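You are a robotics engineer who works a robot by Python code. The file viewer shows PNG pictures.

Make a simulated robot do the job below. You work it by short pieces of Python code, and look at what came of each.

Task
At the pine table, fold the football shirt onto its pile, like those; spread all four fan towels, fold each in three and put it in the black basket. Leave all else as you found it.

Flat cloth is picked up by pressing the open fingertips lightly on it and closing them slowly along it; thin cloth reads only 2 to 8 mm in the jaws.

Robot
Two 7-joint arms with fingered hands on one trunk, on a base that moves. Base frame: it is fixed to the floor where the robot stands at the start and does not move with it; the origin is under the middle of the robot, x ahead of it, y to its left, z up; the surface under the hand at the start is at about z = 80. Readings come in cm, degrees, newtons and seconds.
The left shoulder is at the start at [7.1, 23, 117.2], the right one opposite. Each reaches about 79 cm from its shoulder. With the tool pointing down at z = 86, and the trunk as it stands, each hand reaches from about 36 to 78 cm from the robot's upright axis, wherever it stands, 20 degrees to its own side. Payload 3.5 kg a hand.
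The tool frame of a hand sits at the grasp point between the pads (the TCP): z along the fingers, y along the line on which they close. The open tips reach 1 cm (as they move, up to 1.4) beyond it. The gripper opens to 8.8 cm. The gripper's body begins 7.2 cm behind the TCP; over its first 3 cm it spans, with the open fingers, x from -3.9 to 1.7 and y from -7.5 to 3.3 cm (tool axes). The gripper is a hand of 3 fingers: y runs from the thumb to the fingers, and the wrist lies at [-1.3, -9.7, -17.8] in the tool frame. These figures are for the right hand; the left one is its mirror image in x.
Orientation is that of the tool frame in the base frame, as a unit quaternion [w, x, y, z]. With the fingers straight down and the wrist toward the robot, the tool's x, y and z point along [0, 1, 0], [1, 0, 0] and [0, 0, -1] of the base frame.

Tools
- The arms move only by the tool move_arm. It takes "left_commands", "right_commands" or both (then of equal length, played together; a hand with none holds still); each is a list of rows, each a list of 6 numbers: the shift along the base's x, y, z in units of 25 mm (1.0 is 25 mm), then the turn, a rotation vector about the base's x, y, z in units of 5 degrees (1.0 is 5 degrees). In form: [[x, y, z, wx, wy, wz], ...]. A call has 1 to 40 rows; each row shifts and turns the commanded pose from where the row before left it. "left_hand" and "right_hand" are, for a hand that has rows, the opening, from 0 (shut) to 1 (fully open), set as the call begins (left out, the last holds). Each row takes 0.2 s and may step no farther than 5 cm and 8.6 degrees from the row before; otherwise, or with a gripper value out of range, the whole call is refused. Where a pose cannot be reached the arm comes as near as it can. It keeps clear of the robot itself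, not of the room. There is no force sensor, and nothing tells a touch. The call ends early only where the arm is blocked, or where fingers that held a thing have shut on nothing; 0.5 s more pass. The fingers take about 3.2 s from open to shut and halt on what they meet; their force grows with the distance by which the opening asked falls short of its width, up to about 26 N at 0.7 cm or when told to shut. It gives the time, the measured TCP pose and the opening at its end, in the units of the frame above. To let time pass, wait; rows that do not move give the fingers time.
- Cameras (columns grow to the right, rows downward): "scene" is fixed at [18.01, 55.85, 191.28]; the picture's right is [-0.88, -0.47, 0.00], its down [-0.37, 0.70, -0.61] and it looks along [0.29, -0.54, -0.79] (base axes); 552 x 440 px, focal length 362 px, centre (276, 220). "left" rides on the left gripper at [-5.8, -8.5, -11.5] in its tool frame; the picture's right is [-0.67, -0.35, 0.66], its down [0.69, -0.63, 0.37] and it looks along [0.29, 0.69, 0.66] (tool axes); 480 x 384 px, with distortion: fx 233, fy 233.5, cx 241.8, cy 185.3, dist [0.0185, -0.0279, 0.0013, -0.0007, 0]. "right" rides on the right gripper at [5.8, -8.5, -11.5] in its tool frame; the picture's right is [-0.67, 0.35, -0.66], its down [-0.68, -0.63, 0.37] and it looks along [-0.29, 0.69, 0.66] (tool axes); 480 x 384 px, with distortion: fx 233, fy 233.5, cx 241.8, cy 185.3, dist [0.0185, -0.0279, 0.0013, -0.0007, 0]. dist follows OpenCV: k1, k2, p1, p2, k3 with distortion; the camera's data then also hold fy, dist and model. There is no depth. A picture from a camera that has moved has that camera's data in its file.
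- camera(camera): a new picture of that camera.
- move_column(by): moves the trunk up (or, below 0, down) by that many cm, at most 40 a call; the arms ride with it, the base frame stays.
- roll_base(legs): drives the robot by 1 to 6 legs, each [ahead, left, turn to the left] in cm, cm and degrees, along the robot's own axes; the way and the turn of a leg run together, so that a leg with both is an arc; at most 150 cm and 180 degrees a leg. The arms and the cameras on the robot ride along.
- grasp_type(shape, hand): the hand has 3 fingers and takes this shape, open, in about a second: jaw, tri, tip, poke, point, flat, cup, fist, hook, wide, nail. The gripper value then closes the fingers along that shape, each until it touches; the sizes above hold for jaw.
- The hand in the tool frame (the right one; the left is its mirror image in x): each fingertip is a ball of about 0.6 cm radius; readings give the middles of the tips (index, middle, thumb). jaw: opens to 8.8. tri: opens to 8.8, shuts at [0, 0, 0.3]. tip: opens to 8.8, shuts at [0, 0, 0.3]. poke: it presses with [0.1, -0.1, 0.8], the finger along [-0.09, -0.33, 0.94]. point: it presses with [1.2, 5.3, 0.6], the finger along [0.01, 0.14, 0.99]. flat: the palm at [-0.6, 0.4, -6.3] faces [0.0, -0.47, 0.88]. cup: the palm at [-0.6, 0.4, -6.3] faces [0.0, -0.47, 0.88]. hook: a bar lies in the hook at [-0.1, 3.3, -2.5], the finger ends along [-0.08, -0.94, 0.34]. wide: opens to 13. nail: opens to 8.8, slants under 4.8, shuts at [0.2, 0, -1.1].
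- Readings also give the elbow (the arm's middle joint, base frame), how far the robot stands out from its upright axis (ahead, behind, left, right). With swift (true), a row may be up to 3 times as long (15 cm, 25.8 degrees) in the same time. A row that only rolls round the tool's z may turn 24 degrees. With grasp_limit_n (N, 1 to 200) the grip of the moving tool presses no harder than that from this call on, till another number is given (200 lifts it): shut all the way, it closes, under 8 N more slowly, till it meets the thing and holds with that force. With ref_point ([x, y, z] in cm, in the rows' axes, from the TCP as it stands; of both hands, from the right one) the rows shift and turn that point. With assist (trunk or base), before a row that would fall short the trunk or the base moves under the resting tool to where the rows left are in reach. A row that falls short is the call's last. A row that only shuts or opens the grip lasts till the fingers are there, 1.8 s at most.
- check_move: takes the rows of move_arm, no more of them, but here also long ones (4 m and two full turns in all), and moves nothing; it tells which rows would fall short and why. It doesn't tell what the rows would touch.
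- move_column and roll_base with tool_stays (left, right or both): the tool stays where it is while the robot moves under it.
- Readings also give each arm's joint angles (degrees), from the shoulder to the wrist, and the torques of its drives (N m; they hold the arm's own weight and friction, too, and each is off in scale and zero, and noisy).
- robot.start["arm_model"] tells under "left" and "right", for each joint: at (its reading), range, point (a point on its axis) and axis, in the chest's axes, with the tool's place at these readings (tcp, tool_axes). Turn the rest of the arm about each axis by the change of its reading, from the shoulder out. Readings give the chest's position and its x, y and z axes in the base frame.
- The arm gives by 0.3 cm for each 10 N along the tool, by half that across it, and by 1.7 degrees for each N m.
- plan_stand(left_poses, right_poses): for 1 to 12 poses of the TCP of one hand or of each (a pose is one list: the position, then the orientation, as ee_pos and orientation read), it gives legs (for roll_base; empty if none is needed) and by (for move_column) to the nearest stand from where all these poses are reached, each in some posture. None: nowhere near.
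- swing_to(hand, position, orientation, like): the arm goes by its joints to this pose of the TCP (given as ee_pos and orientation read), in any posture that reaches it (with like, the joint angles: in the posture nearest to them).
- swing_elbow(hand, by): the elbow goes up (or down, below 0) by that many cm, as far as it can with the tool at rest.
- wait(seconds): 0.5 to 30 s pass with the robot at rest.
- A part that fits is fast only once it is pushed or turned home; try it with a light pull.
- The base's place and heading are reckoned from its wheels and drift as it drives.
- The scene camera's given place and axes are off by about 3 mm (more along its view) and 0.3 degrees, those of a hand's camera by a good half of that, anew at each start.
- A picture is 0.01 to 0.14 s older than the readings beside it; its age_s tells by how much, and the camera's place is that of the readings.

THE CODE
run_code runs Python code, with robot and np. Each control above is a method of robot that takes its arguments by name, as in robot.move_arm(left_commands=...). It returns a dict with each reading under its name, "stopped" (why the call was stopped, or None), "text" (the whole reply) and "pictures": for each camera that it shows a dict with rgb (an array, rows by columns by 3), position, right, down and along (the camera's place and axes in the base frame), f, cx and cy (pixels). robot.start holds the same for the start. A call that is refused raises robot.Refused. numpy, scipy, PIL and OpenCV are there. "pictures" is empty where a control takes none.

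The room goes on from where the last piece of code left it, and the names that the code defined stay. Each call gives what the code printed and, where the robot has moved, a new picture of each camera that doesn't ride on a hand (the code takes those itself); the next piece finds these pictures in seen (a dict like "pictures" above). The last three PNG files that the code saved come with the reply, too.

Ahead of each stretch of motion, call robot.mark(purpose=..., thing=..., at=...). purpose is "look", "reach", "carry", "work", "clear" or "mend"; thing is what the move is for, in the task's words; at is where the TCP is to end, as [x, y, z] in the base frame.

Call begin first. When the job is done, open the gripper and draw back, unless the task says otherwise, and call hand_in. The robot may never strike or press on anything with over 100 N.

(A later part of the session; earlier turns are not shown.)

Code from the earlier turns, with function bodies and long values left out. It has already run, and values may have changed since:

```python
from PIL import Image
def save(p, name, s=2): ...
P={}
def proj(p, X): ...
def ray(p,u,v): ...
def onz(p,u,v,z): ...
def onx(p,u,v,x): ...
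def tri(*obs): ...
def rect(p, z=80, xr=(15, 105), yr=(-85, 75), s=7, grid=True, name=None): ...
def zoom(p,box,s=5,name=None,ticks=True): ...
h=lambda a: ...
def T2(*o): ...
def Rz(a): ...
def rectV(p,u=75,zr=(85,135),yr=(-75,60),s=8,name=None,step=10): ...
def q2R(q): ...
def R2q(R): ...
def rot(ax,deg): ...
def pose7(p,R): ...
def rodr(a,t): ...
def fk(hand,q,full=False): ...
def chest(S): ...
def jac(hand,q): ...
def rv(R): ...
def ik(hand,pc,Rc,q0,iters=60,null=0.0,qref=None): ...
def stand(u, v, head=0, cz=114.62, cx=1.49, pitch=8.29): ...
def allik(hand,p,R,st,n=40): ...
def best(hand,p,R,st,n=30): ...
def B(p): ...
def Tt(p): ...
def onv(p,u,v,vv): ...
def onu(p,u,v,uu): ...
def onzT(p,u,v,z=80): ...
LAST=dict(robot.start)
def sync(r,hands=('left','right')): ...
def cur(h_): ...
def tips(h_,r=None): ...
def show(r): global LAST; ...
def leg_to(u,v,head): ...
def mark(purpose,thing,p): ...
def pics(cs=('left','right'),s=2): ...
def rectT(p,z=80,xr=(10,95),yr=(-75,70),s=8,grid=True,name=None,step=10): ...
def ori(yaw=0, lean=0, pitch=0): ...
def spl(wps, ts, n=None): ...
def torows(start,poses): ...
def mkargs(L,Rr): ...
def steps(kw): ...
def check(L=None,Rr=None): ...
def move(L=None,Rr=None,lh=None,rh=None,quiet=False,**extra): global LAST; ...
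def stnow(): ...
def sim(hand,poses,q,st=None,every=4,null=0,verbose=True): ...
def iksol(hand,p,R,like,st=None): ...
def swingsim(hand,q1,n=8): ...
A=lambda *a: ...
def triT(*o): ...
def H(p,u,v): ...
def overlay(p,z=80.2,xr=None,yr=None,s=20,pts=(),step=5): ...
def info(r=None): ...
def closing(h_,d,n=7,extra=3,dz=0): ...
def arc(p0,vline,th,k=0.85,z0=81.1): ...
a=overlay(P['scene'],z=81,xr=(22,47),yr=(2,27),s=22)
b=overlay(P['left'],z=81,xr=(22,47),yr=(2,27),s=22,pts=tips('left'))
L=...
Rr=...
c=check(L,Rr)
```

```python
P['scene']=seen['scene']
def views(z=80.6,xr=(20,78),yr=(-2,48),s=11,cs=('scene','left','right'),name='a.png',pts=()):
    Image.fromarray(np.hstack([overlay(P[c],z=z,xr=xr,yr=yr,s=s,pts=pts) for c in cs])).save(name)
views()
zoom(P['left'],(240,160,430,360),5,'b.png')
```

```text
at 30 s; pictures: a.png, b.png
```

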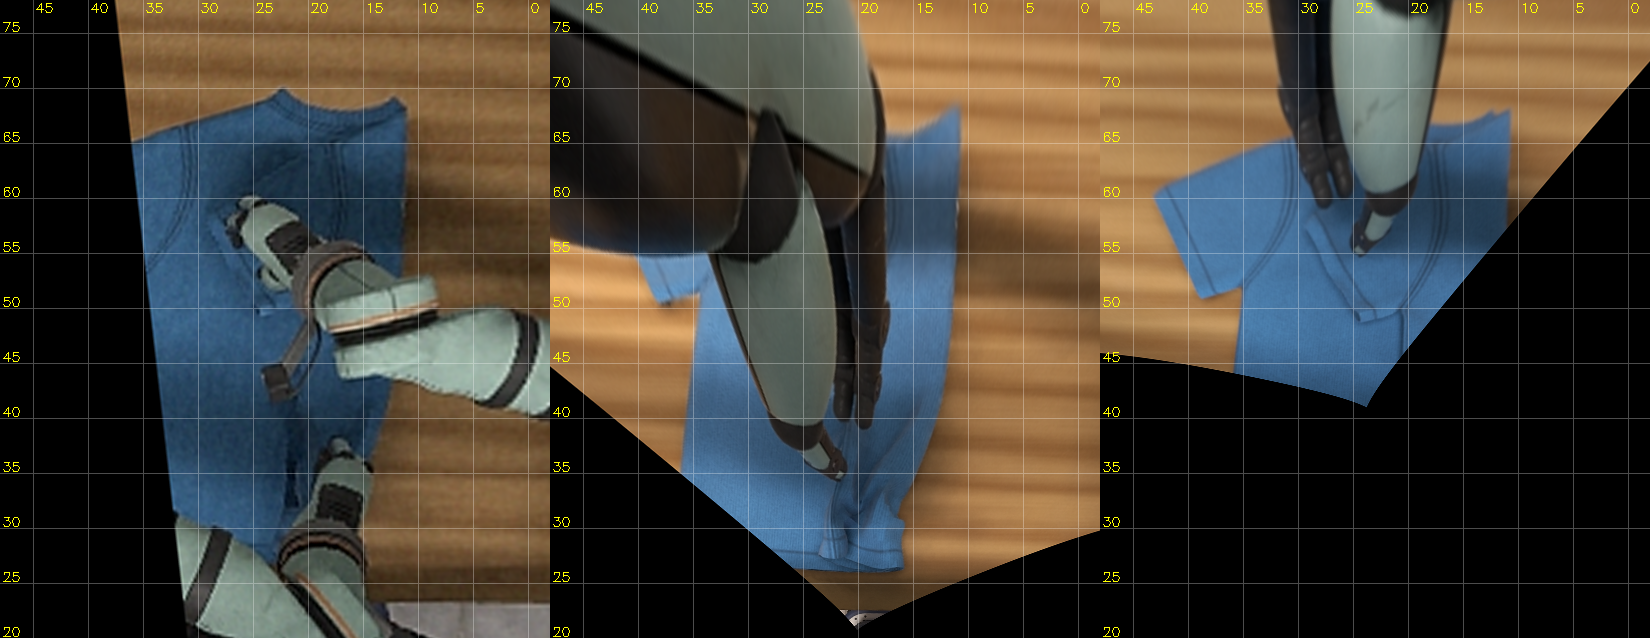

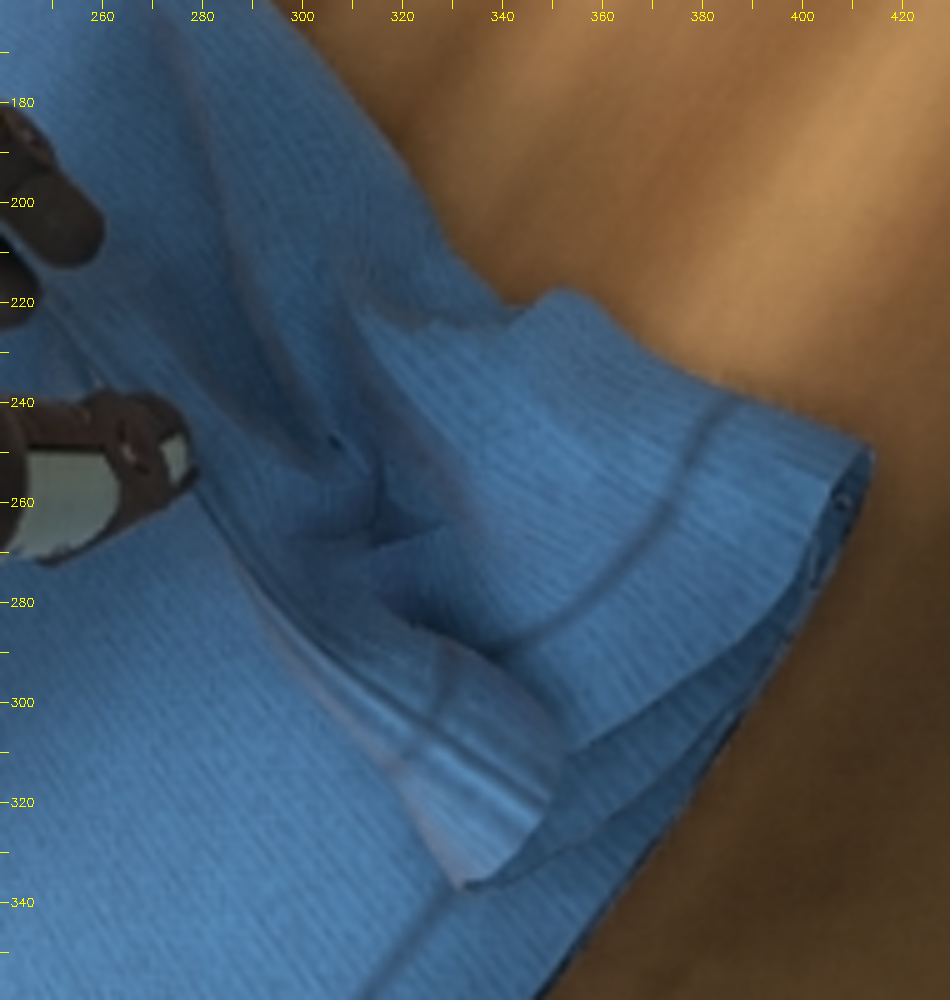

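```python
P3=dict(P)
L=spl([cur('left'),(A(30,23,88.5),ori(-75))],[0,8])
c=check(L,None)
if 'every row is in reach' in c['text']:
    mark('mend','football shirt',L[-1][0])
    r=move(L,None,0.4); pics()
```

```text
{'left_commands': (np.float64(0.6), np.float64(6.9), 8)} every row is in reach
t 31.9 stopped None base [-5.81, 15.08, 20.9]
  left [29.84 23.12 88.67] open 3.56 q [19, 20, -22, 142, 96, -130, 33] el [15. 48. 86.]
  right [53.   25.88 86.95] open 2.16 q [75, 16, -64, 82, 62, -81, 72] el [ 35.  -7. 104.]
  > left joints allow a turn about the tool's z of: [80.0, 0.0]
at 32 s; pictures: scene, left.png, right.png
```

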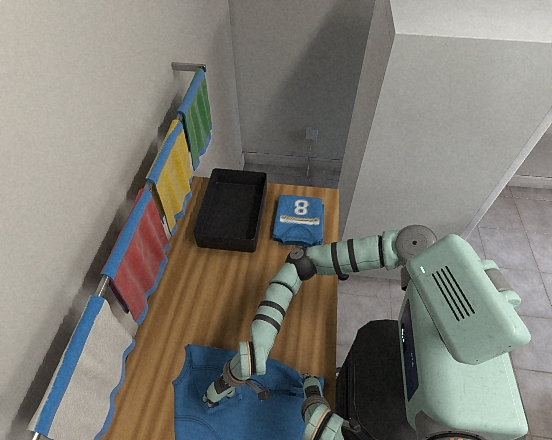

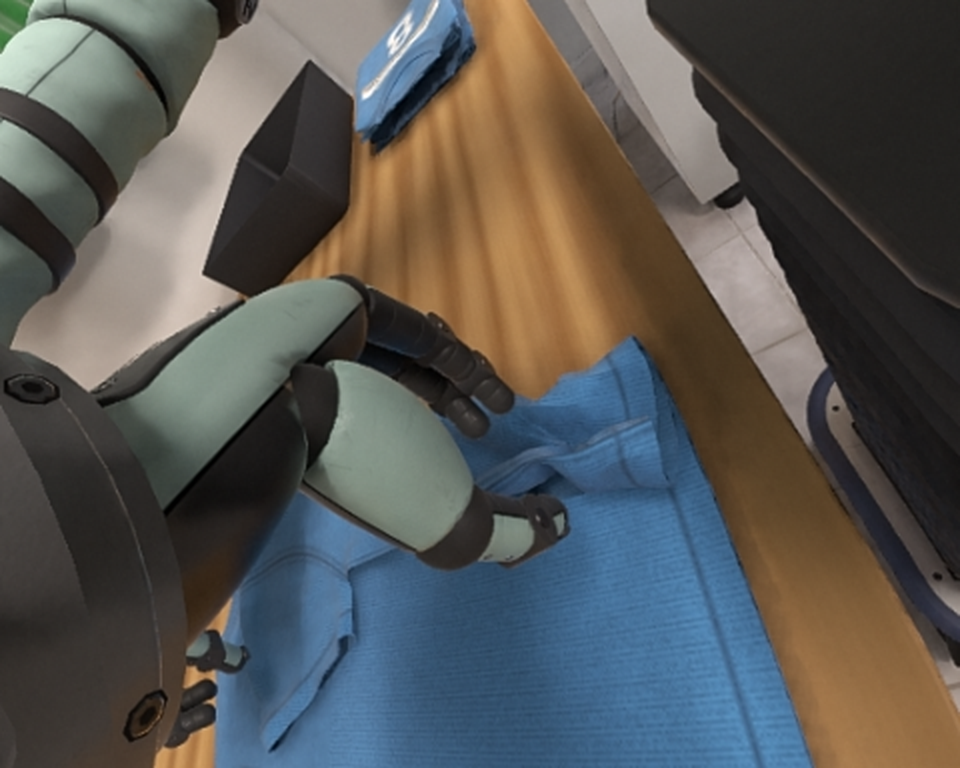

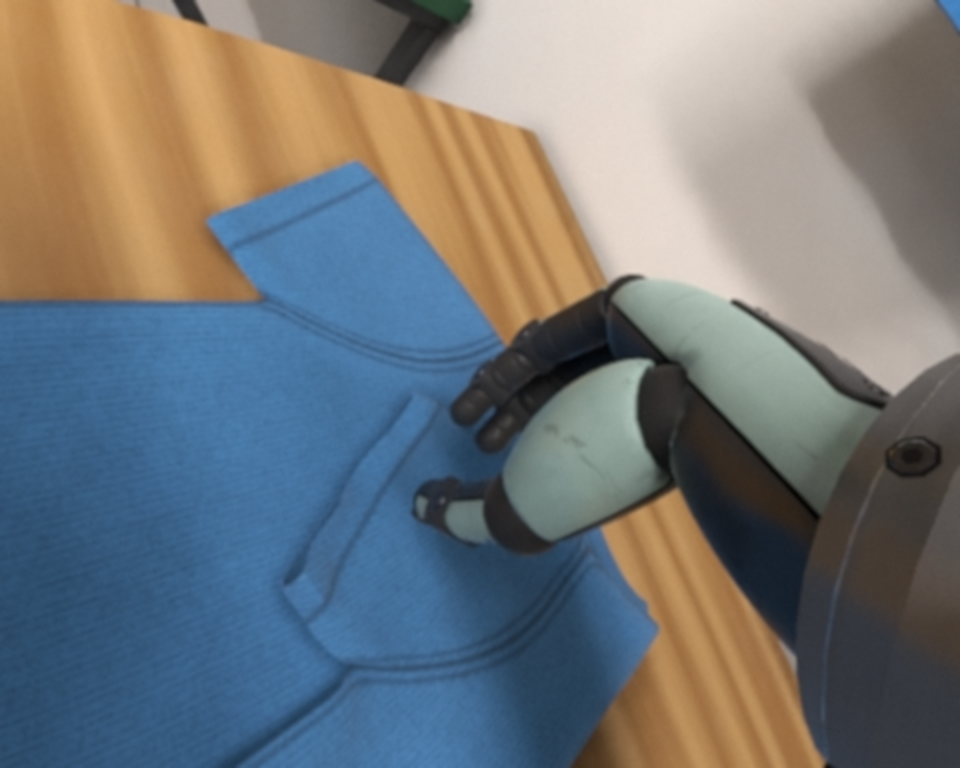

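```python
zoom(P['left'],(225,150,365,290),7,'b.png')
print('seam at hem',triT((P3['left'],349,320),(P['left'],327,209)))
print('seam at stitch',triT((P3['left'],326,304),(P['left'],309,214)))
print('low corner',triT((P3['left'],332,336.5),(P['left'],335,244)))
print('fold at hem',triT((P3['left'],413,249.5),(P['left'],317,168)))
views(cs=('left',),xr=(20,70),yr=(5,45),s=18)
```

```text
seam at hem (array([26.51, 21.34, 83.02]), array([0.18, 0.18]))
seam at stitch (array([27.77, 21.37, 83.69]), array([0.16, 0.16]))
low corner (array([27.43, 23.41, 81.02]), array([0.06, 0.06]))
fold at hem (array([26.24, 15.93, 80.84]), array([0.1, 0.1]))
at 32 s; pictures: b.png, a.png
```

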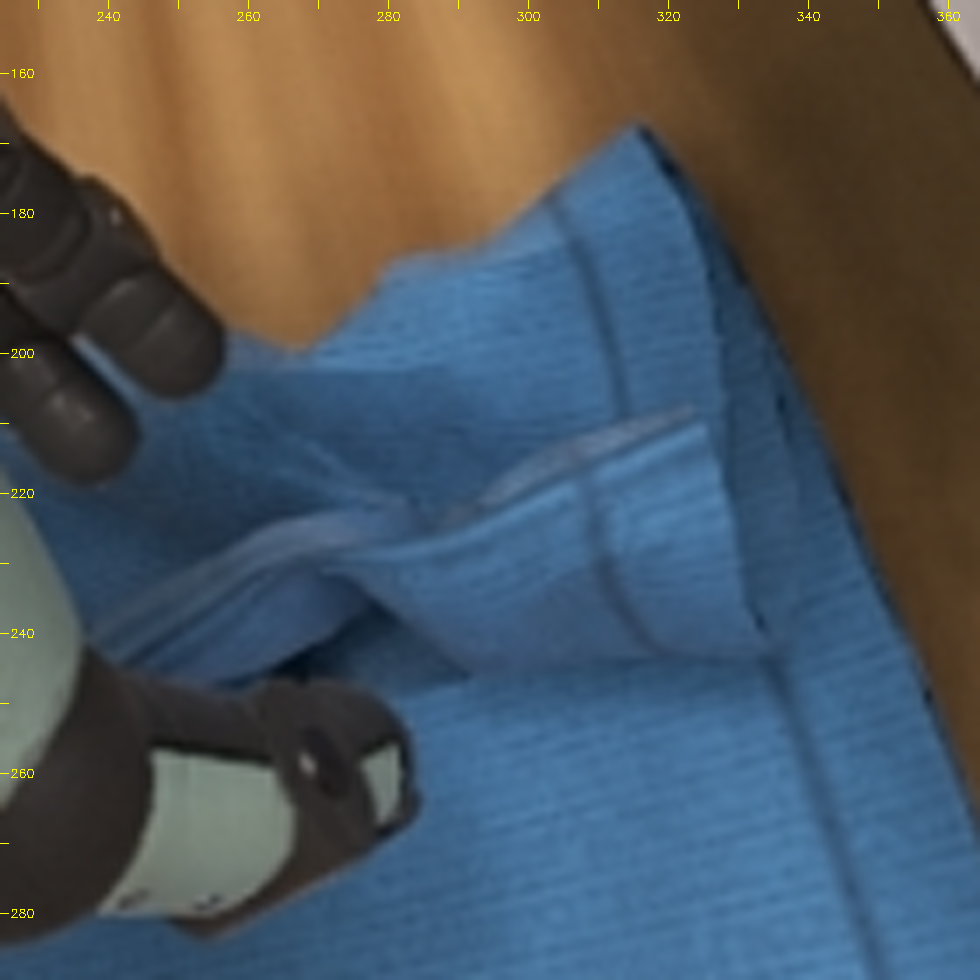

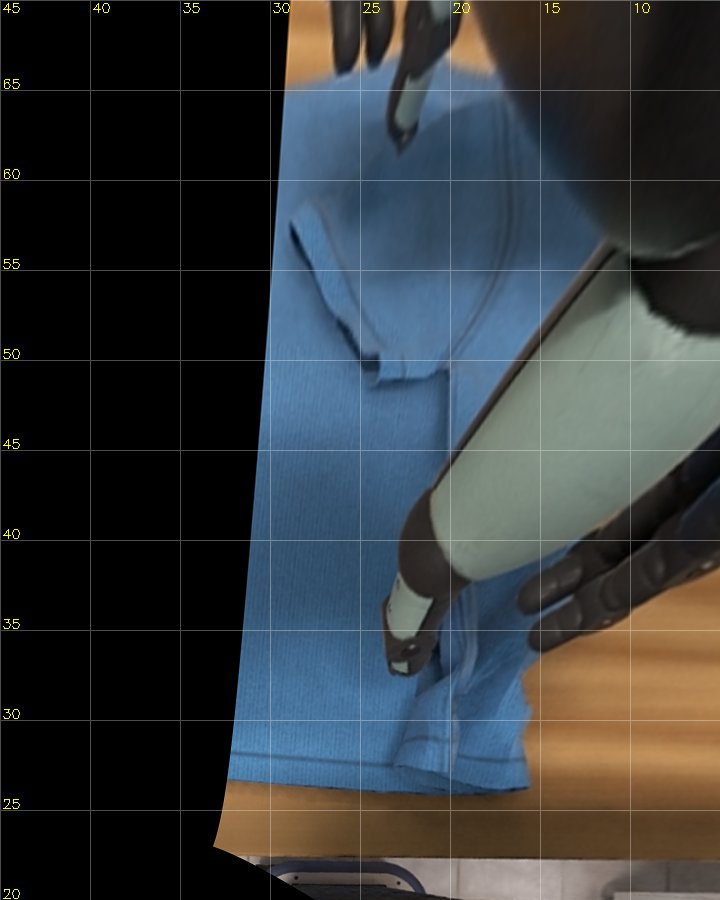

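```python
L=spl([cur('left'),(A(28.6,22,85.5),ori(-80)),(A(28.4,21.8,82.55),ori(-82))],[0,3,6])
o=sim('left',L,np.array(LAST['left_joint angles']),every=3)
c=check(L,None)
if 'every row is in reach' in c['text']:
    mark('mend','football shirt',L[-1][0])
    r=move(L,None,quiet=True)
    r=move([L[-1]]*7,None,0); info(); pics(('left',))
```

```text
left 0 p[29.4, 22.6, 87.5] e0.0 m3(j4) q[17, 18, -23, 141, 93, -130, 28] el[14, 47, 86] wr[28, 32, 105]
  left 3 p[28.5, 21.9, 84.5] e0.0 m6(j4) q[11, 14, -24, 138, 87, -127, 17] el[10, 46, 85] wr[28, 32, 102]
  left 5 p[28.4, 21.8, 82.6] e0.0 m9(j4) q[8, 12, -24, 135, 84, -125, 9] el[9, 45, 84] wr[28, 32, 100]
{'left_commands': (np.float64(1.3), np.float64(1.7), 6)} every row is in reach
t 37.3 stopped None base [-5.81, 15.09, 20.9]
  left [28.22 21.91 82.7 ] open 0.0 q [8, 14, -24, 136, 85, -124, 11] el [ 9. 46. 85.]
  right [53.   25.88 86.95] open 2.16 q [75, 16, -64, 82, 62, -81, 72] el [ 35.  -7. 104.]
  > left joints allow a turn about the tool's z of: [50.0, -50.0]
   left cmd [28.4  21.8  82.55] tips [[27.69, 21.7, 82.42], [29.14, 22.18, 82.4], [28.15, 22.39, 82.35]] tq [4.39, -0.8, 0.88, 4.12, 0.18, 0.33, 0.02]
   right cmd [53. 26. 87.] tips [[54.26, 27.15, 86.65], [54.89, 26.03, 86.56], [51.54, 24.98, 86.63]] tq [13.88, 1.53, 5.43, 2.55, -0.22, 0.11, 0.01]
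at 37 s; pictures: scene, left.png
```

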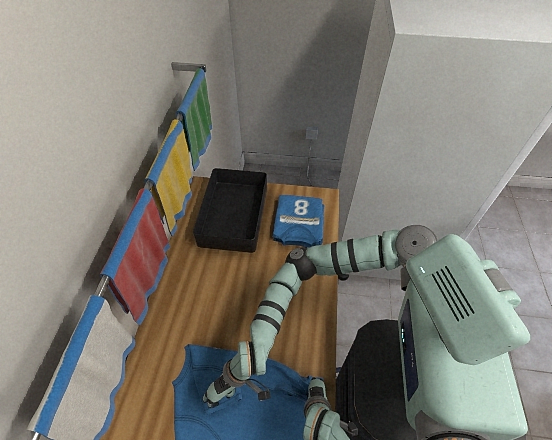

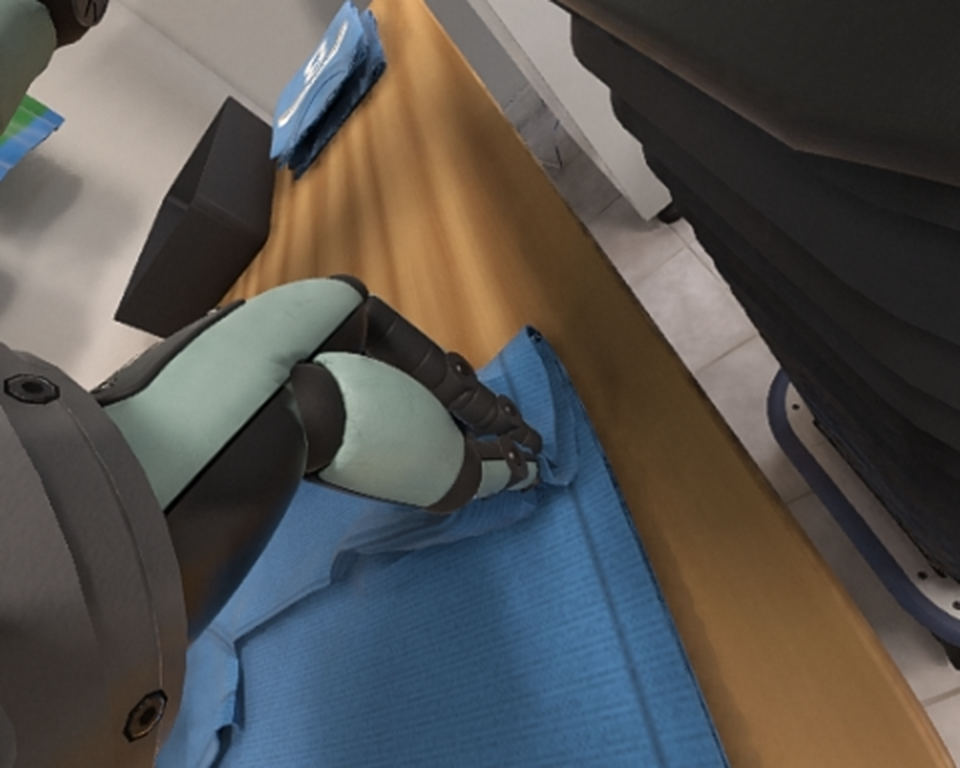

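```python
L=spl([cur('left'),(A(28,20.5,87),ori(-82)),(A(27.6,16,90.3),ori(-82,-5)),(A(27.2,11,89),ori(-82,-10))],[0,3,6,10])
c=check(L,None)
if 'every row is in reach' in c['text']:
    mark('mend','football shirt',L[-1][0])
    r=move(L,None); pics()
```

```text
{'left_commands': (np.float64(2.2), np.float64(1.7), 10)} every row is in reach
t 39.8 stopped None base [-5.81, 15.09, 20.9]
  left [27.04 11.1  89.16] open 0.0 q [46, 12, -51, 130, 91, -130, 57] el [27. 41. 92.]
  right [53.02 25.84 86.97] open 2.16 q [75, 16, -64, 82, 62, -81, 72] el [ 35.  -7. 104.]
  > left joints allow a turn about the tool's z of: [50.0, -40.0]
at 40 s; pictures: scene, left.png, right.png
```

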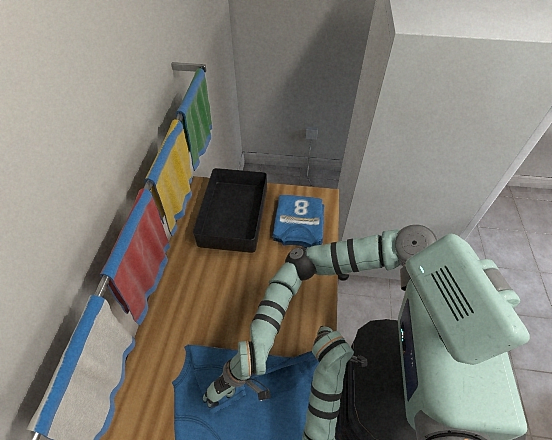

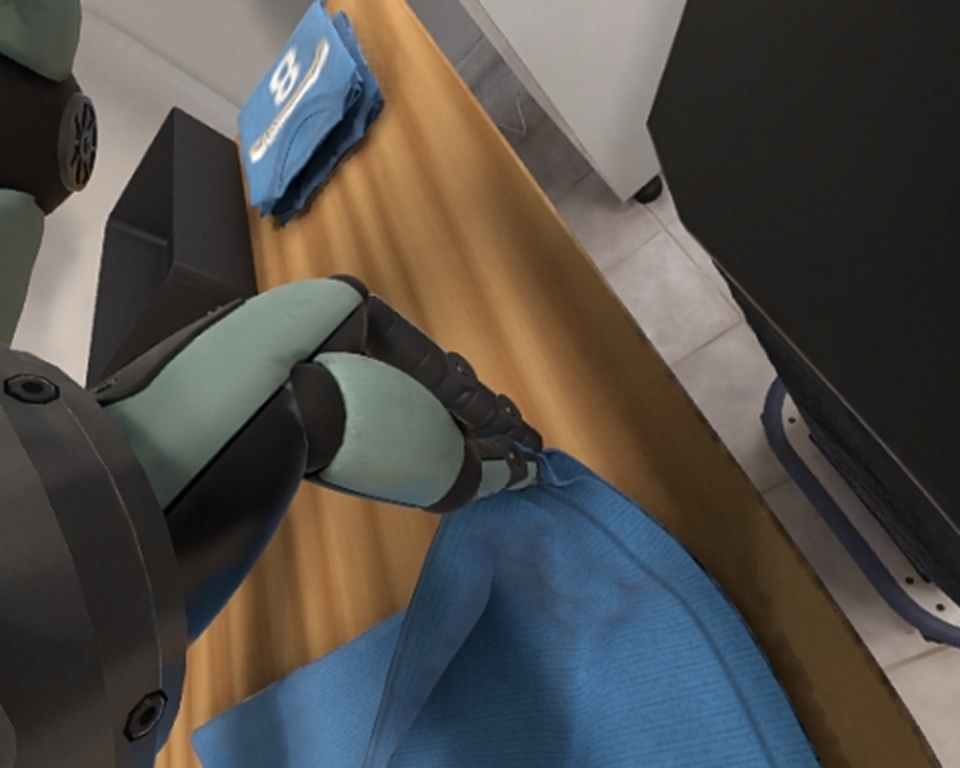

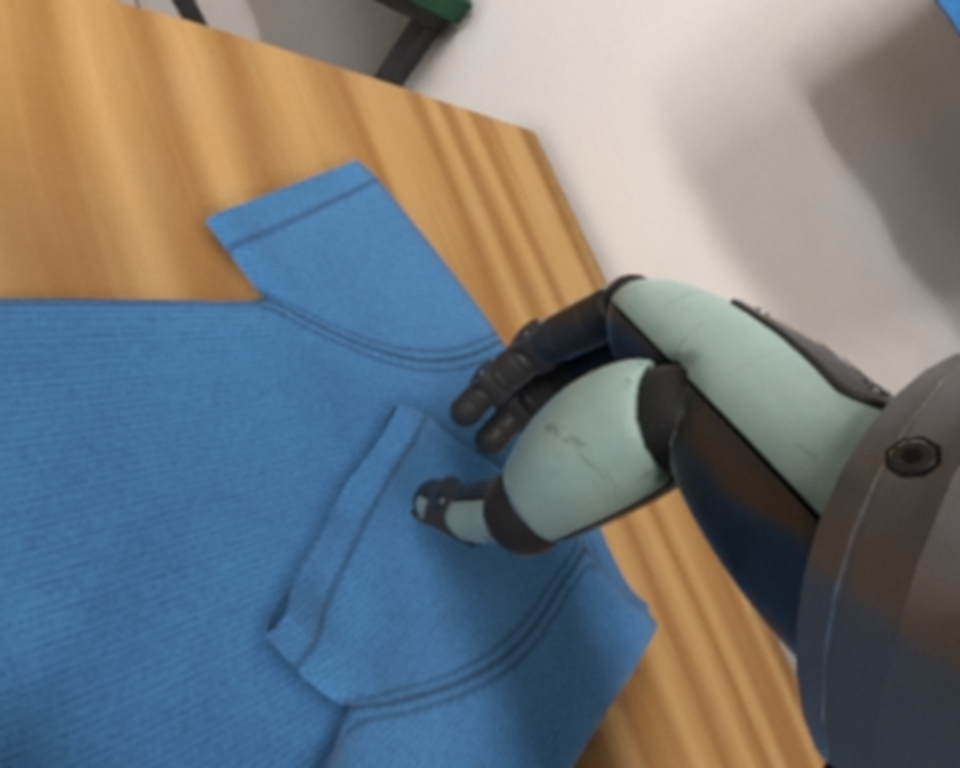

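```python
L=spl([cur('left'),(A(27.3,10.6,86.6),ori(-82,0)),(A(27.5,13.8,85.2),ori(-82,18)),(A(27.7,17.2,82.9),ori(-82,35))],[0,3,7,11])
o=sim('left',L,np.array(LAST['left_joint angles']),every=3)
c=check(L,None)
if 'every row is in reach' in c['text']:
    mark('mend','football shirt',L[-1][0])
    r=move(L,None); pics(); P['scene']=robot.camera(camera='scene')['pictures']['scene']; views()
```

```text
left 0 p[27.2, 10.7, 88.0] e0.0 m15(j4) q[40, 11, -49, 129, 84, -126, 48] el[24, 41, 89] wr[27, 18, 107]
  left 3 p[27.3, 10.9, 86.2] e0.0 m13(j4) q[26, 13, -44, 131, 73, -110, 26] el[18, 43, 86] wr[27, 22, 103]
  left 6 p[27.5, 13.8, 85.2] e0.0 m11(j4) q[12, 18, -34, 133, 75, -90, 2] el[11, 48, 85] wr[27, 29, 99]
  left 9 p[27.6, 16.3, 83.6] e0.0 m15(j4) q[2, 22, -26, 129, 88, -75, -23] el[5, 50, 86] wr[28, 34, 94]
  left 10 p[27.7, 17.2, 82.9] e0.0 m18(j4) q[-1, 23, -24, 126, 94, -72, -32] el[4, 51, 86] wr[28, 35, 92]
{'left_commands': (np.float64(1.1), np.float64(4.5), 11)} every row is in reach
t 42.6 stopped None base [-5.81, 15.09, 20.9]
  left [27.6  17.39 83.12] open 0.0 q [0, 26, -26, 127, 94, -67, -33] el [ 5. 52. 87.]
  right [53.02 25.88 86.95] open 2.16 q [75, 16, -64, 82, 62, -81, 72] el [ 35.  -7. 104.]
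  > left joints allow a turn about the tool's z of: [80.0, -60.0]
at 43 s; pictures: scene, left.png, right.png, a.png
```

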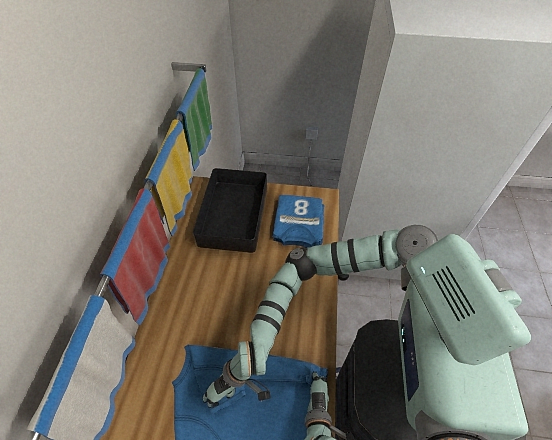

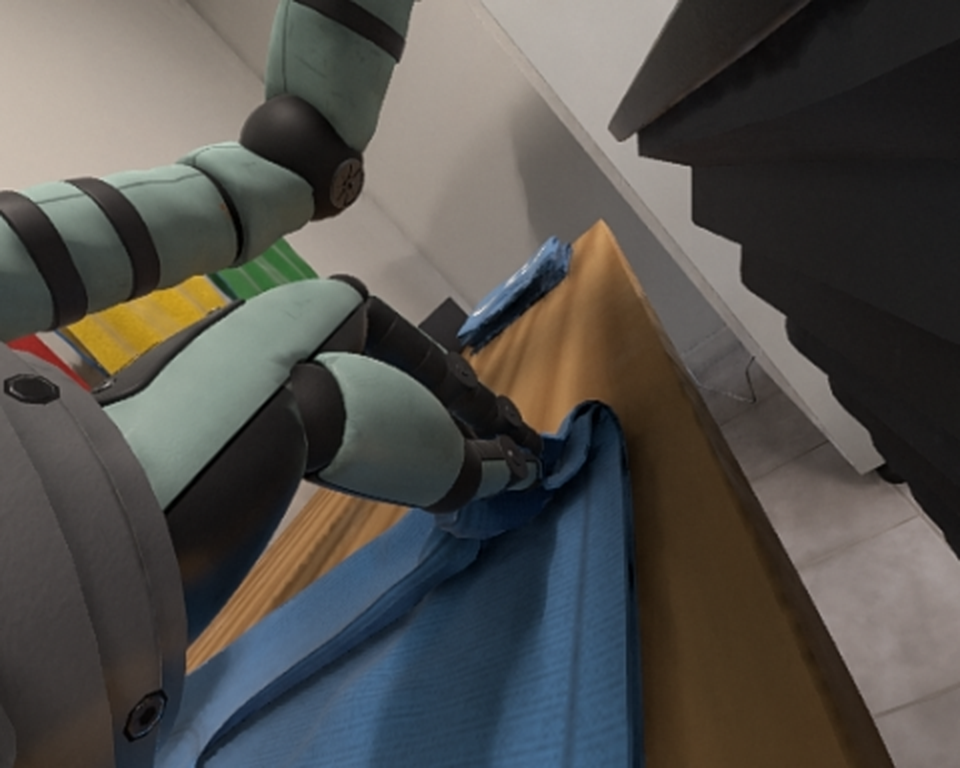

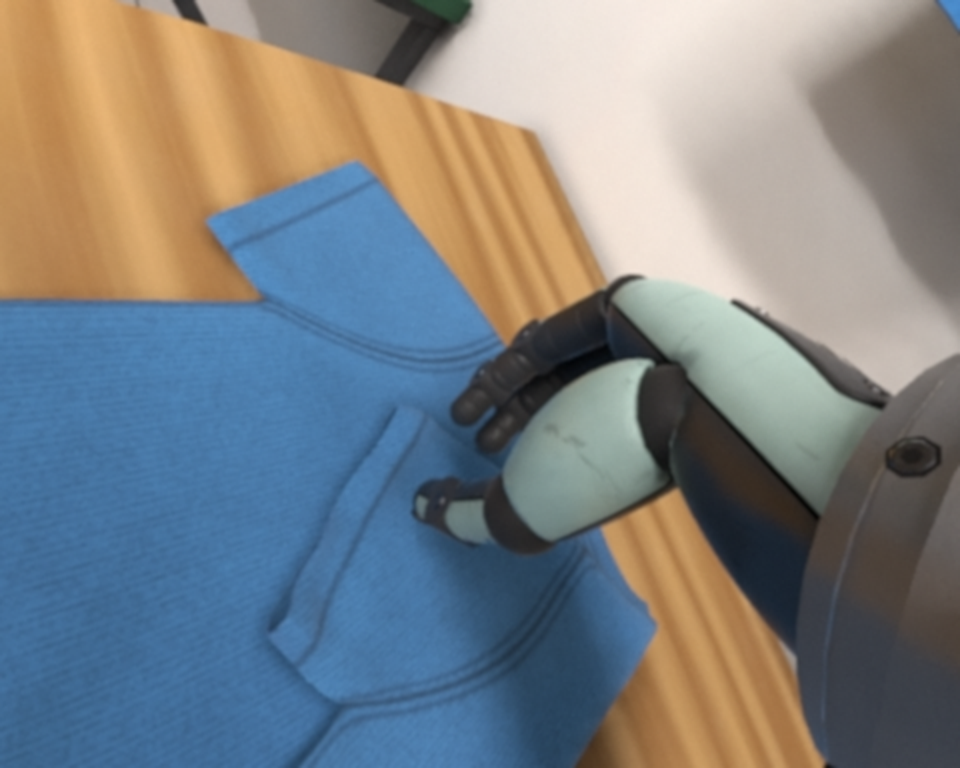

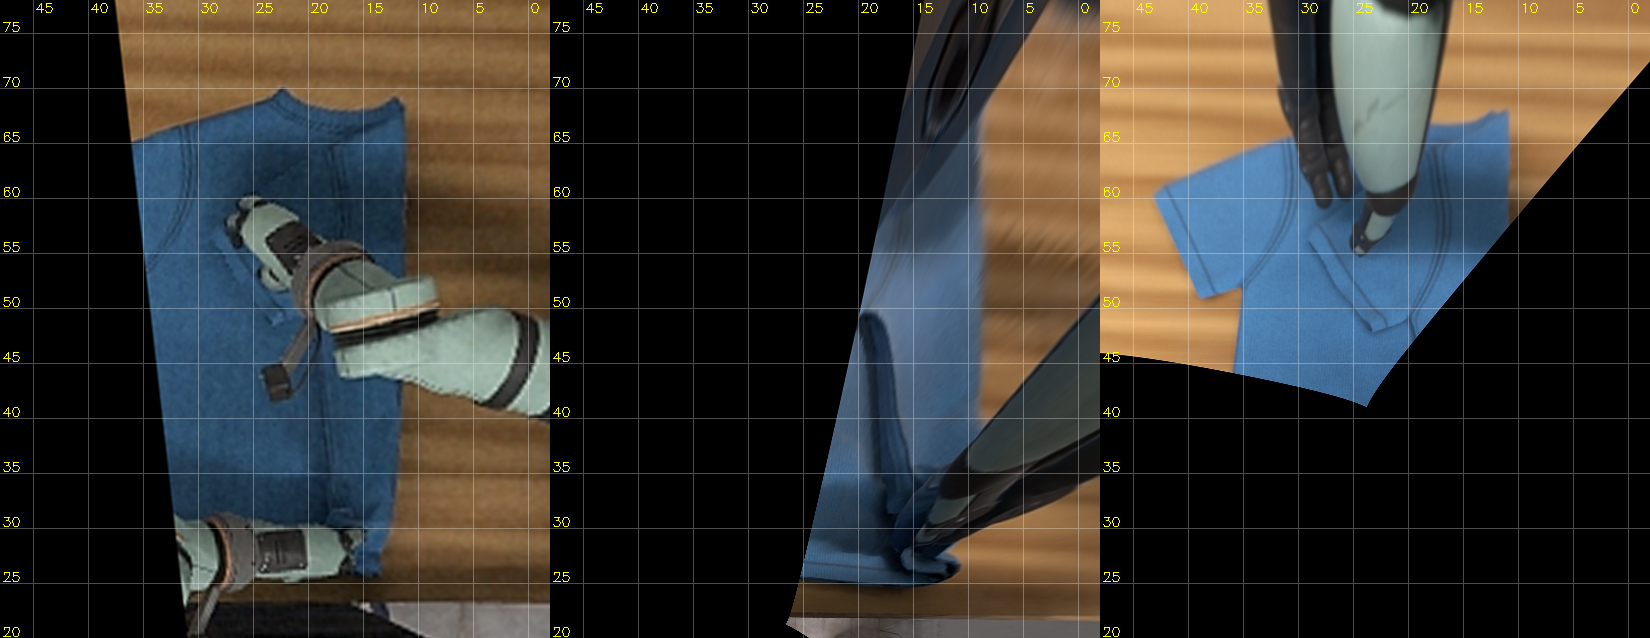

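```python
mark('clear','football shirt',[31,27,90])
p,R=cur('left')
L=[(p,R)]*2+spl([(p,R),(A(27.7,18.2,83.9),ori(-82,35))],[0,3])
r=move(L,None,0.28,quiet=True)
L=spl([cur('left'),(A(28.5,22,87),ori(-82,25)),(A(35,33,92),ori(-75,0))],[0,3,9])
c=check(L,None)
if 'every row is in reach' in c['text']:
    r=move(L,None); pics(); P['scene']=robot.camera(camera='scene')['pictures']['scene']; views()
```

```text
{'left_commands': (np.float64(2.7), np.float64(4.3), 9)} every row is in reach
t 47.1 stopped None base [-5.81, 15.08, 20.9]
  left [34.95 33.24 92.2 ] open 2.63 q [27, 61, -16, 136, 108, -90, 12] el [ 17.  65. 101.]
  right [53.01 25.92 86.95] open 2.16 q [75, 16, -64, 82, 62, -81, 72] el [ 35.  -7. 104.]
  > left joints allow a turn about the tool's z of: [180.0, -20.0]
at 47 s; pictures: scene, left.png, right.png, a.png
```

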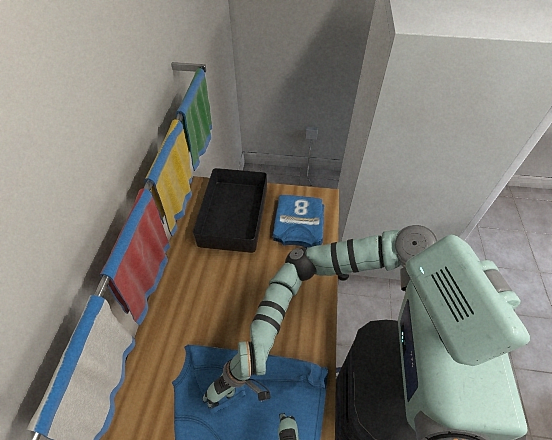

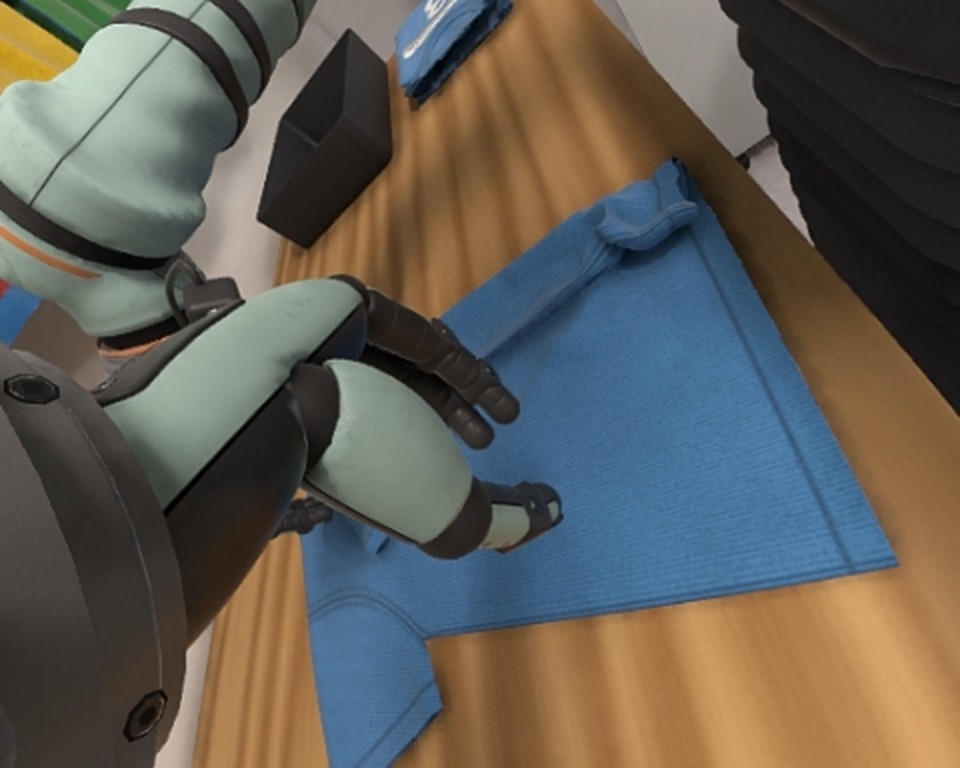

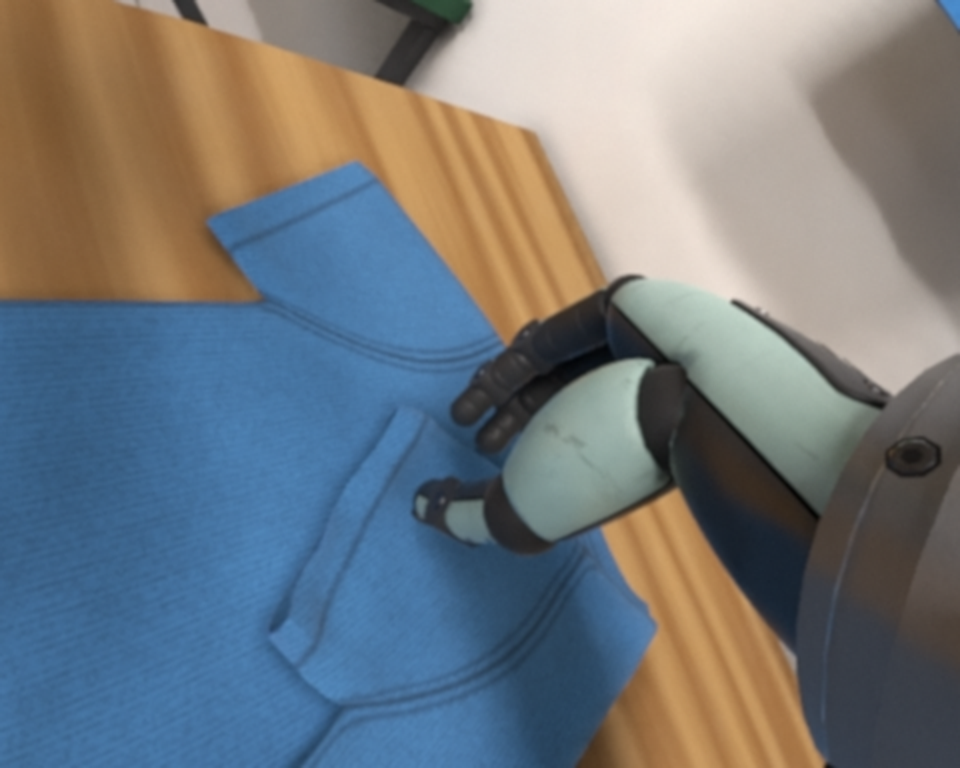

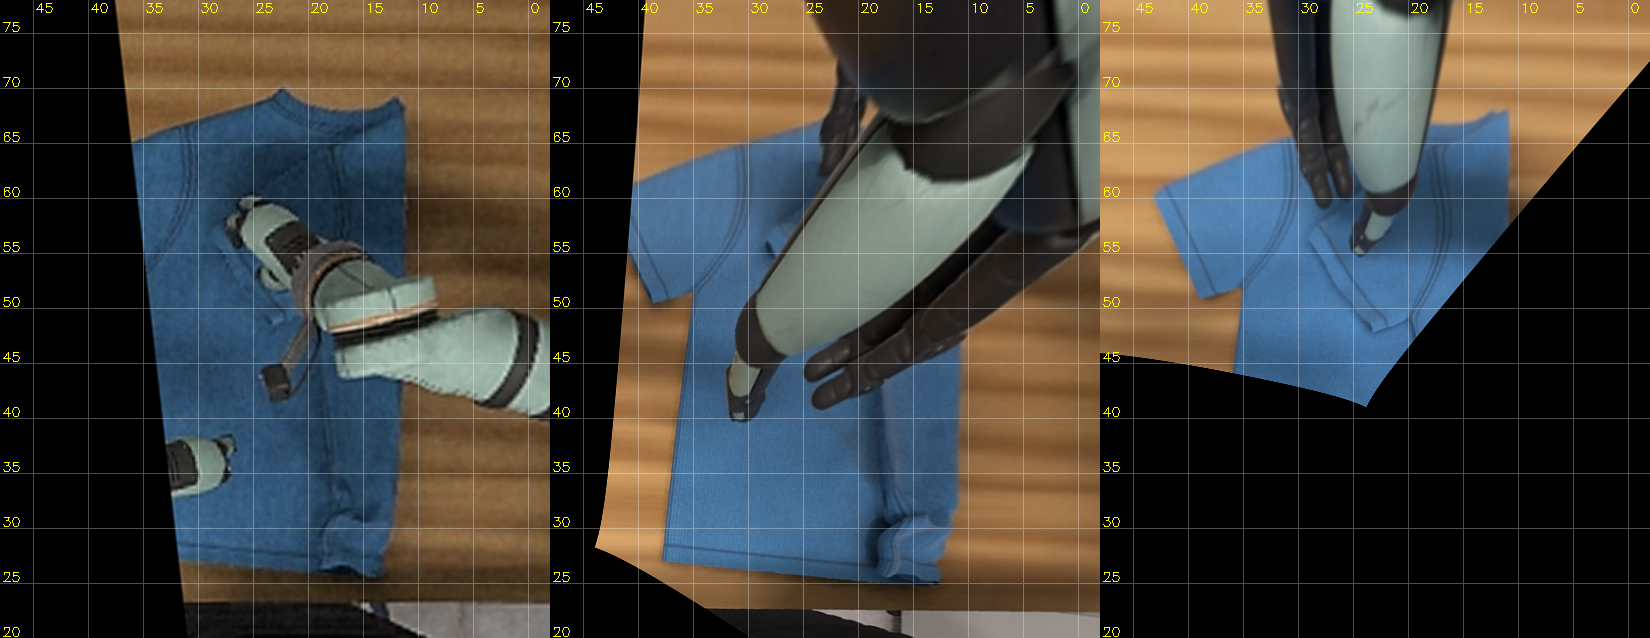

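```python
L=spl([cur('left'),(A(47,42,92),ori(-70)),(A(58.8,40.1,84.5),ori(-65))],[0,6,14])
Rr=spl([cur('right'),(A(47,22,90),ori(42)),(A(33,27,90),ori(70)),(A(29.2,35.3,84.5),ori(84))],[0,4,10,16])
o=sim('right',Rr,np.array(LAST['right_joint angles']),every=5)
c=check(L,Rr)
if 'every row is in reach' in c['text']:
    mark('reach','football shirt',L[-1][0])
    r=move(L,Rr,0.25,0.25); pics(); 
    Image.fromarray(np.hstack([overlay(P['left'],xr=(45,70),yr=(24,48),pts=tips('left')),overlay(P['right'],xr=(20,45),yr=(22,46),pts=tips('right'))])).save('a.png')
```

```text
right 0 p[51.7, 24.4, 88.1] e0.0 m43(j2) q[74, 20, -63, 88, 64, -82, 71] el[35, -9, 104] wr[44, 18, 106]
  right 5 p[42.2, 22.8, 90.0] e0.0 m33(j4) q[71, 29, -64, 111, 71, -84, 65] el[34, -14, 104] wr[37, 14, 108]
  right 10 p[32.0, 28.1, 89.8] e0.0 m27(j4) q[72, 21, -69, 117, 73, -83, 57] el[35, -10, 103] wr[30, 18, 108]
  right 15 p[29.2, 35.3, 84.5] e0.0 m30(j2) q[70, 7, -74, 101, 69, -73, 41] el[33, -3, 100] wr[29, 26, 102]
{'left_commands': (np.float64(3.1), np.float64(0.8), 16), 'right_commands': (np.float64(3.0), np.float64(4.7), 16)} every row is in reach
t 50.9 stopped None base [-5.81, 15.08, 20.9]
  left [58.69 40.22 84.59] open 2.12 q [48, 43, -21, 72, 105, -90, -23] el [28. 56. 99.]
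  right [29.24 35.16 84.45] open 2.16 q [72, 8, -75, 101, 69, -72, 42] el [ 33.  -3. 101.]
  > left joints allow a turn about the tool's z of: [50.0, -120.0]
  > right joints allow a turn about the tool's z of: [70.0, -90.0]
at 51 s; pictures: scene, left.png, right.png, a.png
```

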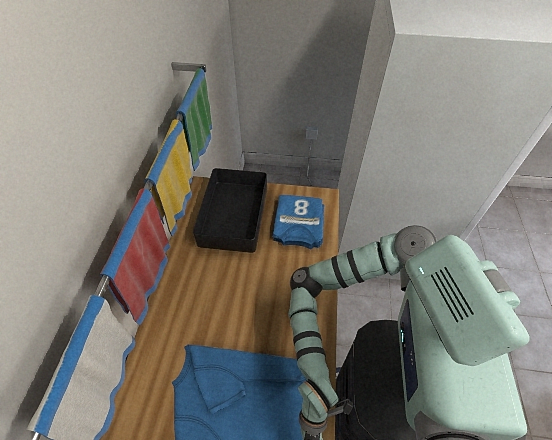

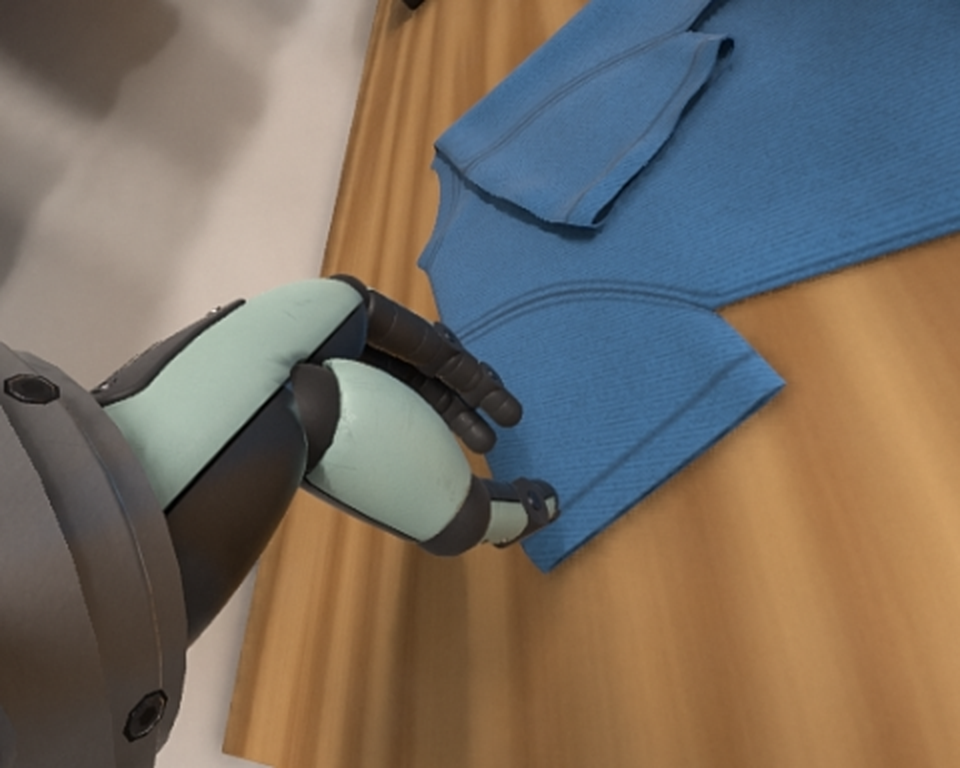

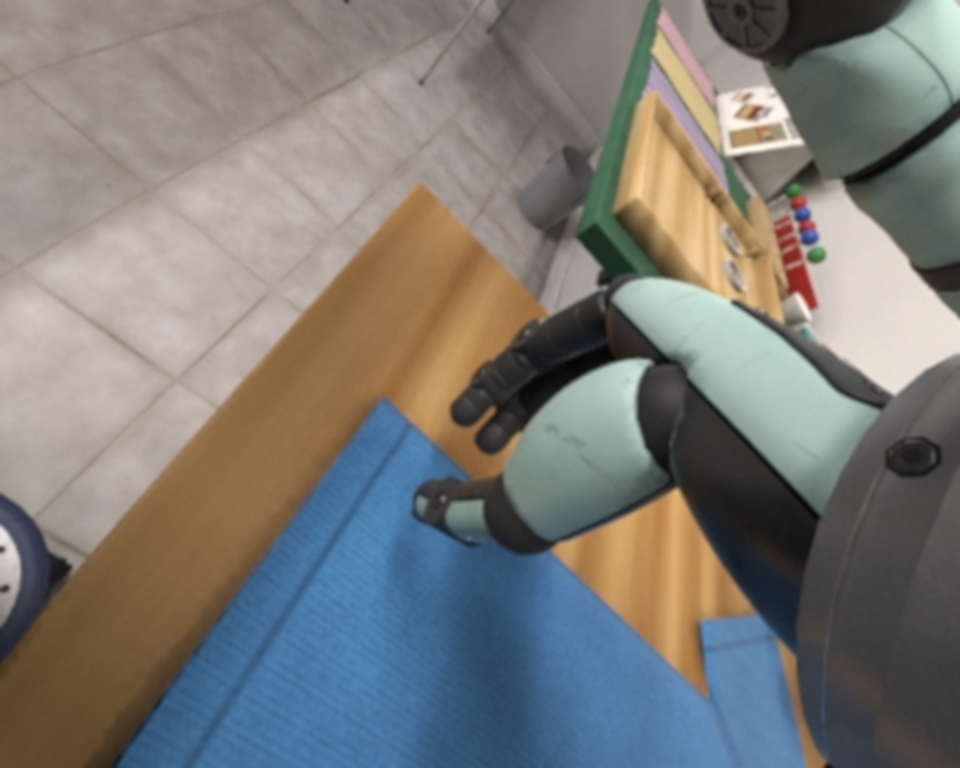

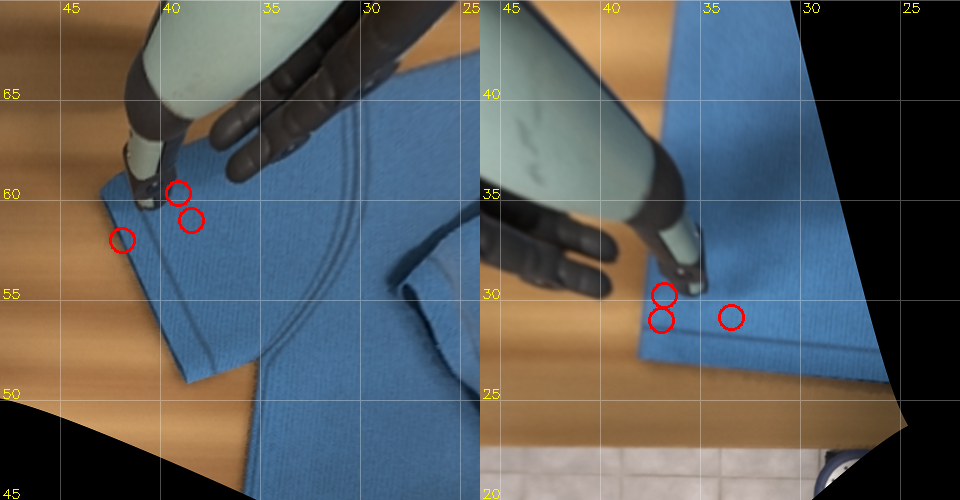

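```python
mark('reach','football shirt',[58.9,39.8,80.85])
L=spl([cur('left'),(A(58.9,39.8,81.7),ori(-65)),(A(58.9,39.8,80.85),ori(-65))],[0,2,5])
Rr=spl([cur('right'),(A(28.9,35.7,81.7),ori(84)),(A(28.9,35.7,80.85),ori(84))],[0,2,5])
r=move(L,Rr,quiet=True); info()
mark('work','football shirt',[59.3,38.9,80.85])
r=move(closing('left',1.0,4,2),closing('right',-1.0,4,2),0,0); info(); pics()
```

```text
left cmd [58.9  39.8  80.85] tips [[59.09, 38.13, 80.83], [60.42, 38.88, 80.92], [58.08, 41.59, 80.89]] tq [12.13, 5.86, 3.03, 2.91, 0.16, 0.06, -0.02]
   right cmd [28.9  35.7  80.85] tips [[28.64, 37.38, 80.79], [30.01, 37.24, 80.8], [28.79, 33.9, 80.79]] tq [8.66, -0.65, 2.15, 1.29, 0.14, -0.31, 0.02]
t 54.0 stopped None base [-5.81, 15.09, 20.9]
  left [59.22 39.09 81.21] open 0.0 q [48, 38, -22, 67, 101, -86, -28] el [28. 54. 98.]
  right [28.8  34.68 81.16] open 0.0 q [68, 8, -78, 100, 64, -69, 40] el [32. -4. 99.]
  > left joints allow a turn about the tool's z of: [40.0, -120.0]
  > right joints allow a turn about the tool's z of: [70.0, -90.0]
   left cmd [59.32 38.89 80.85] tips [[58.84, 38.67, 80.86], [60.13, 39.45, 80.89], [58.88, 39.82, 80.74]] tq [10.7, 5.56, 2.64, 2.83, -0.13, 0.18, -0.12]
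   right cmd [28.8  34.71 80.85] tips [[28.27, 35.14, 80.78], [29.83, 35.1, 80.78], [28.78, 33.99, 80.85]] tq [8.06, 0.61, 1.45, 1.47, 0.29, -0.45, 0.02]
at 54 s; pictures: scene, left.png, right.png
```

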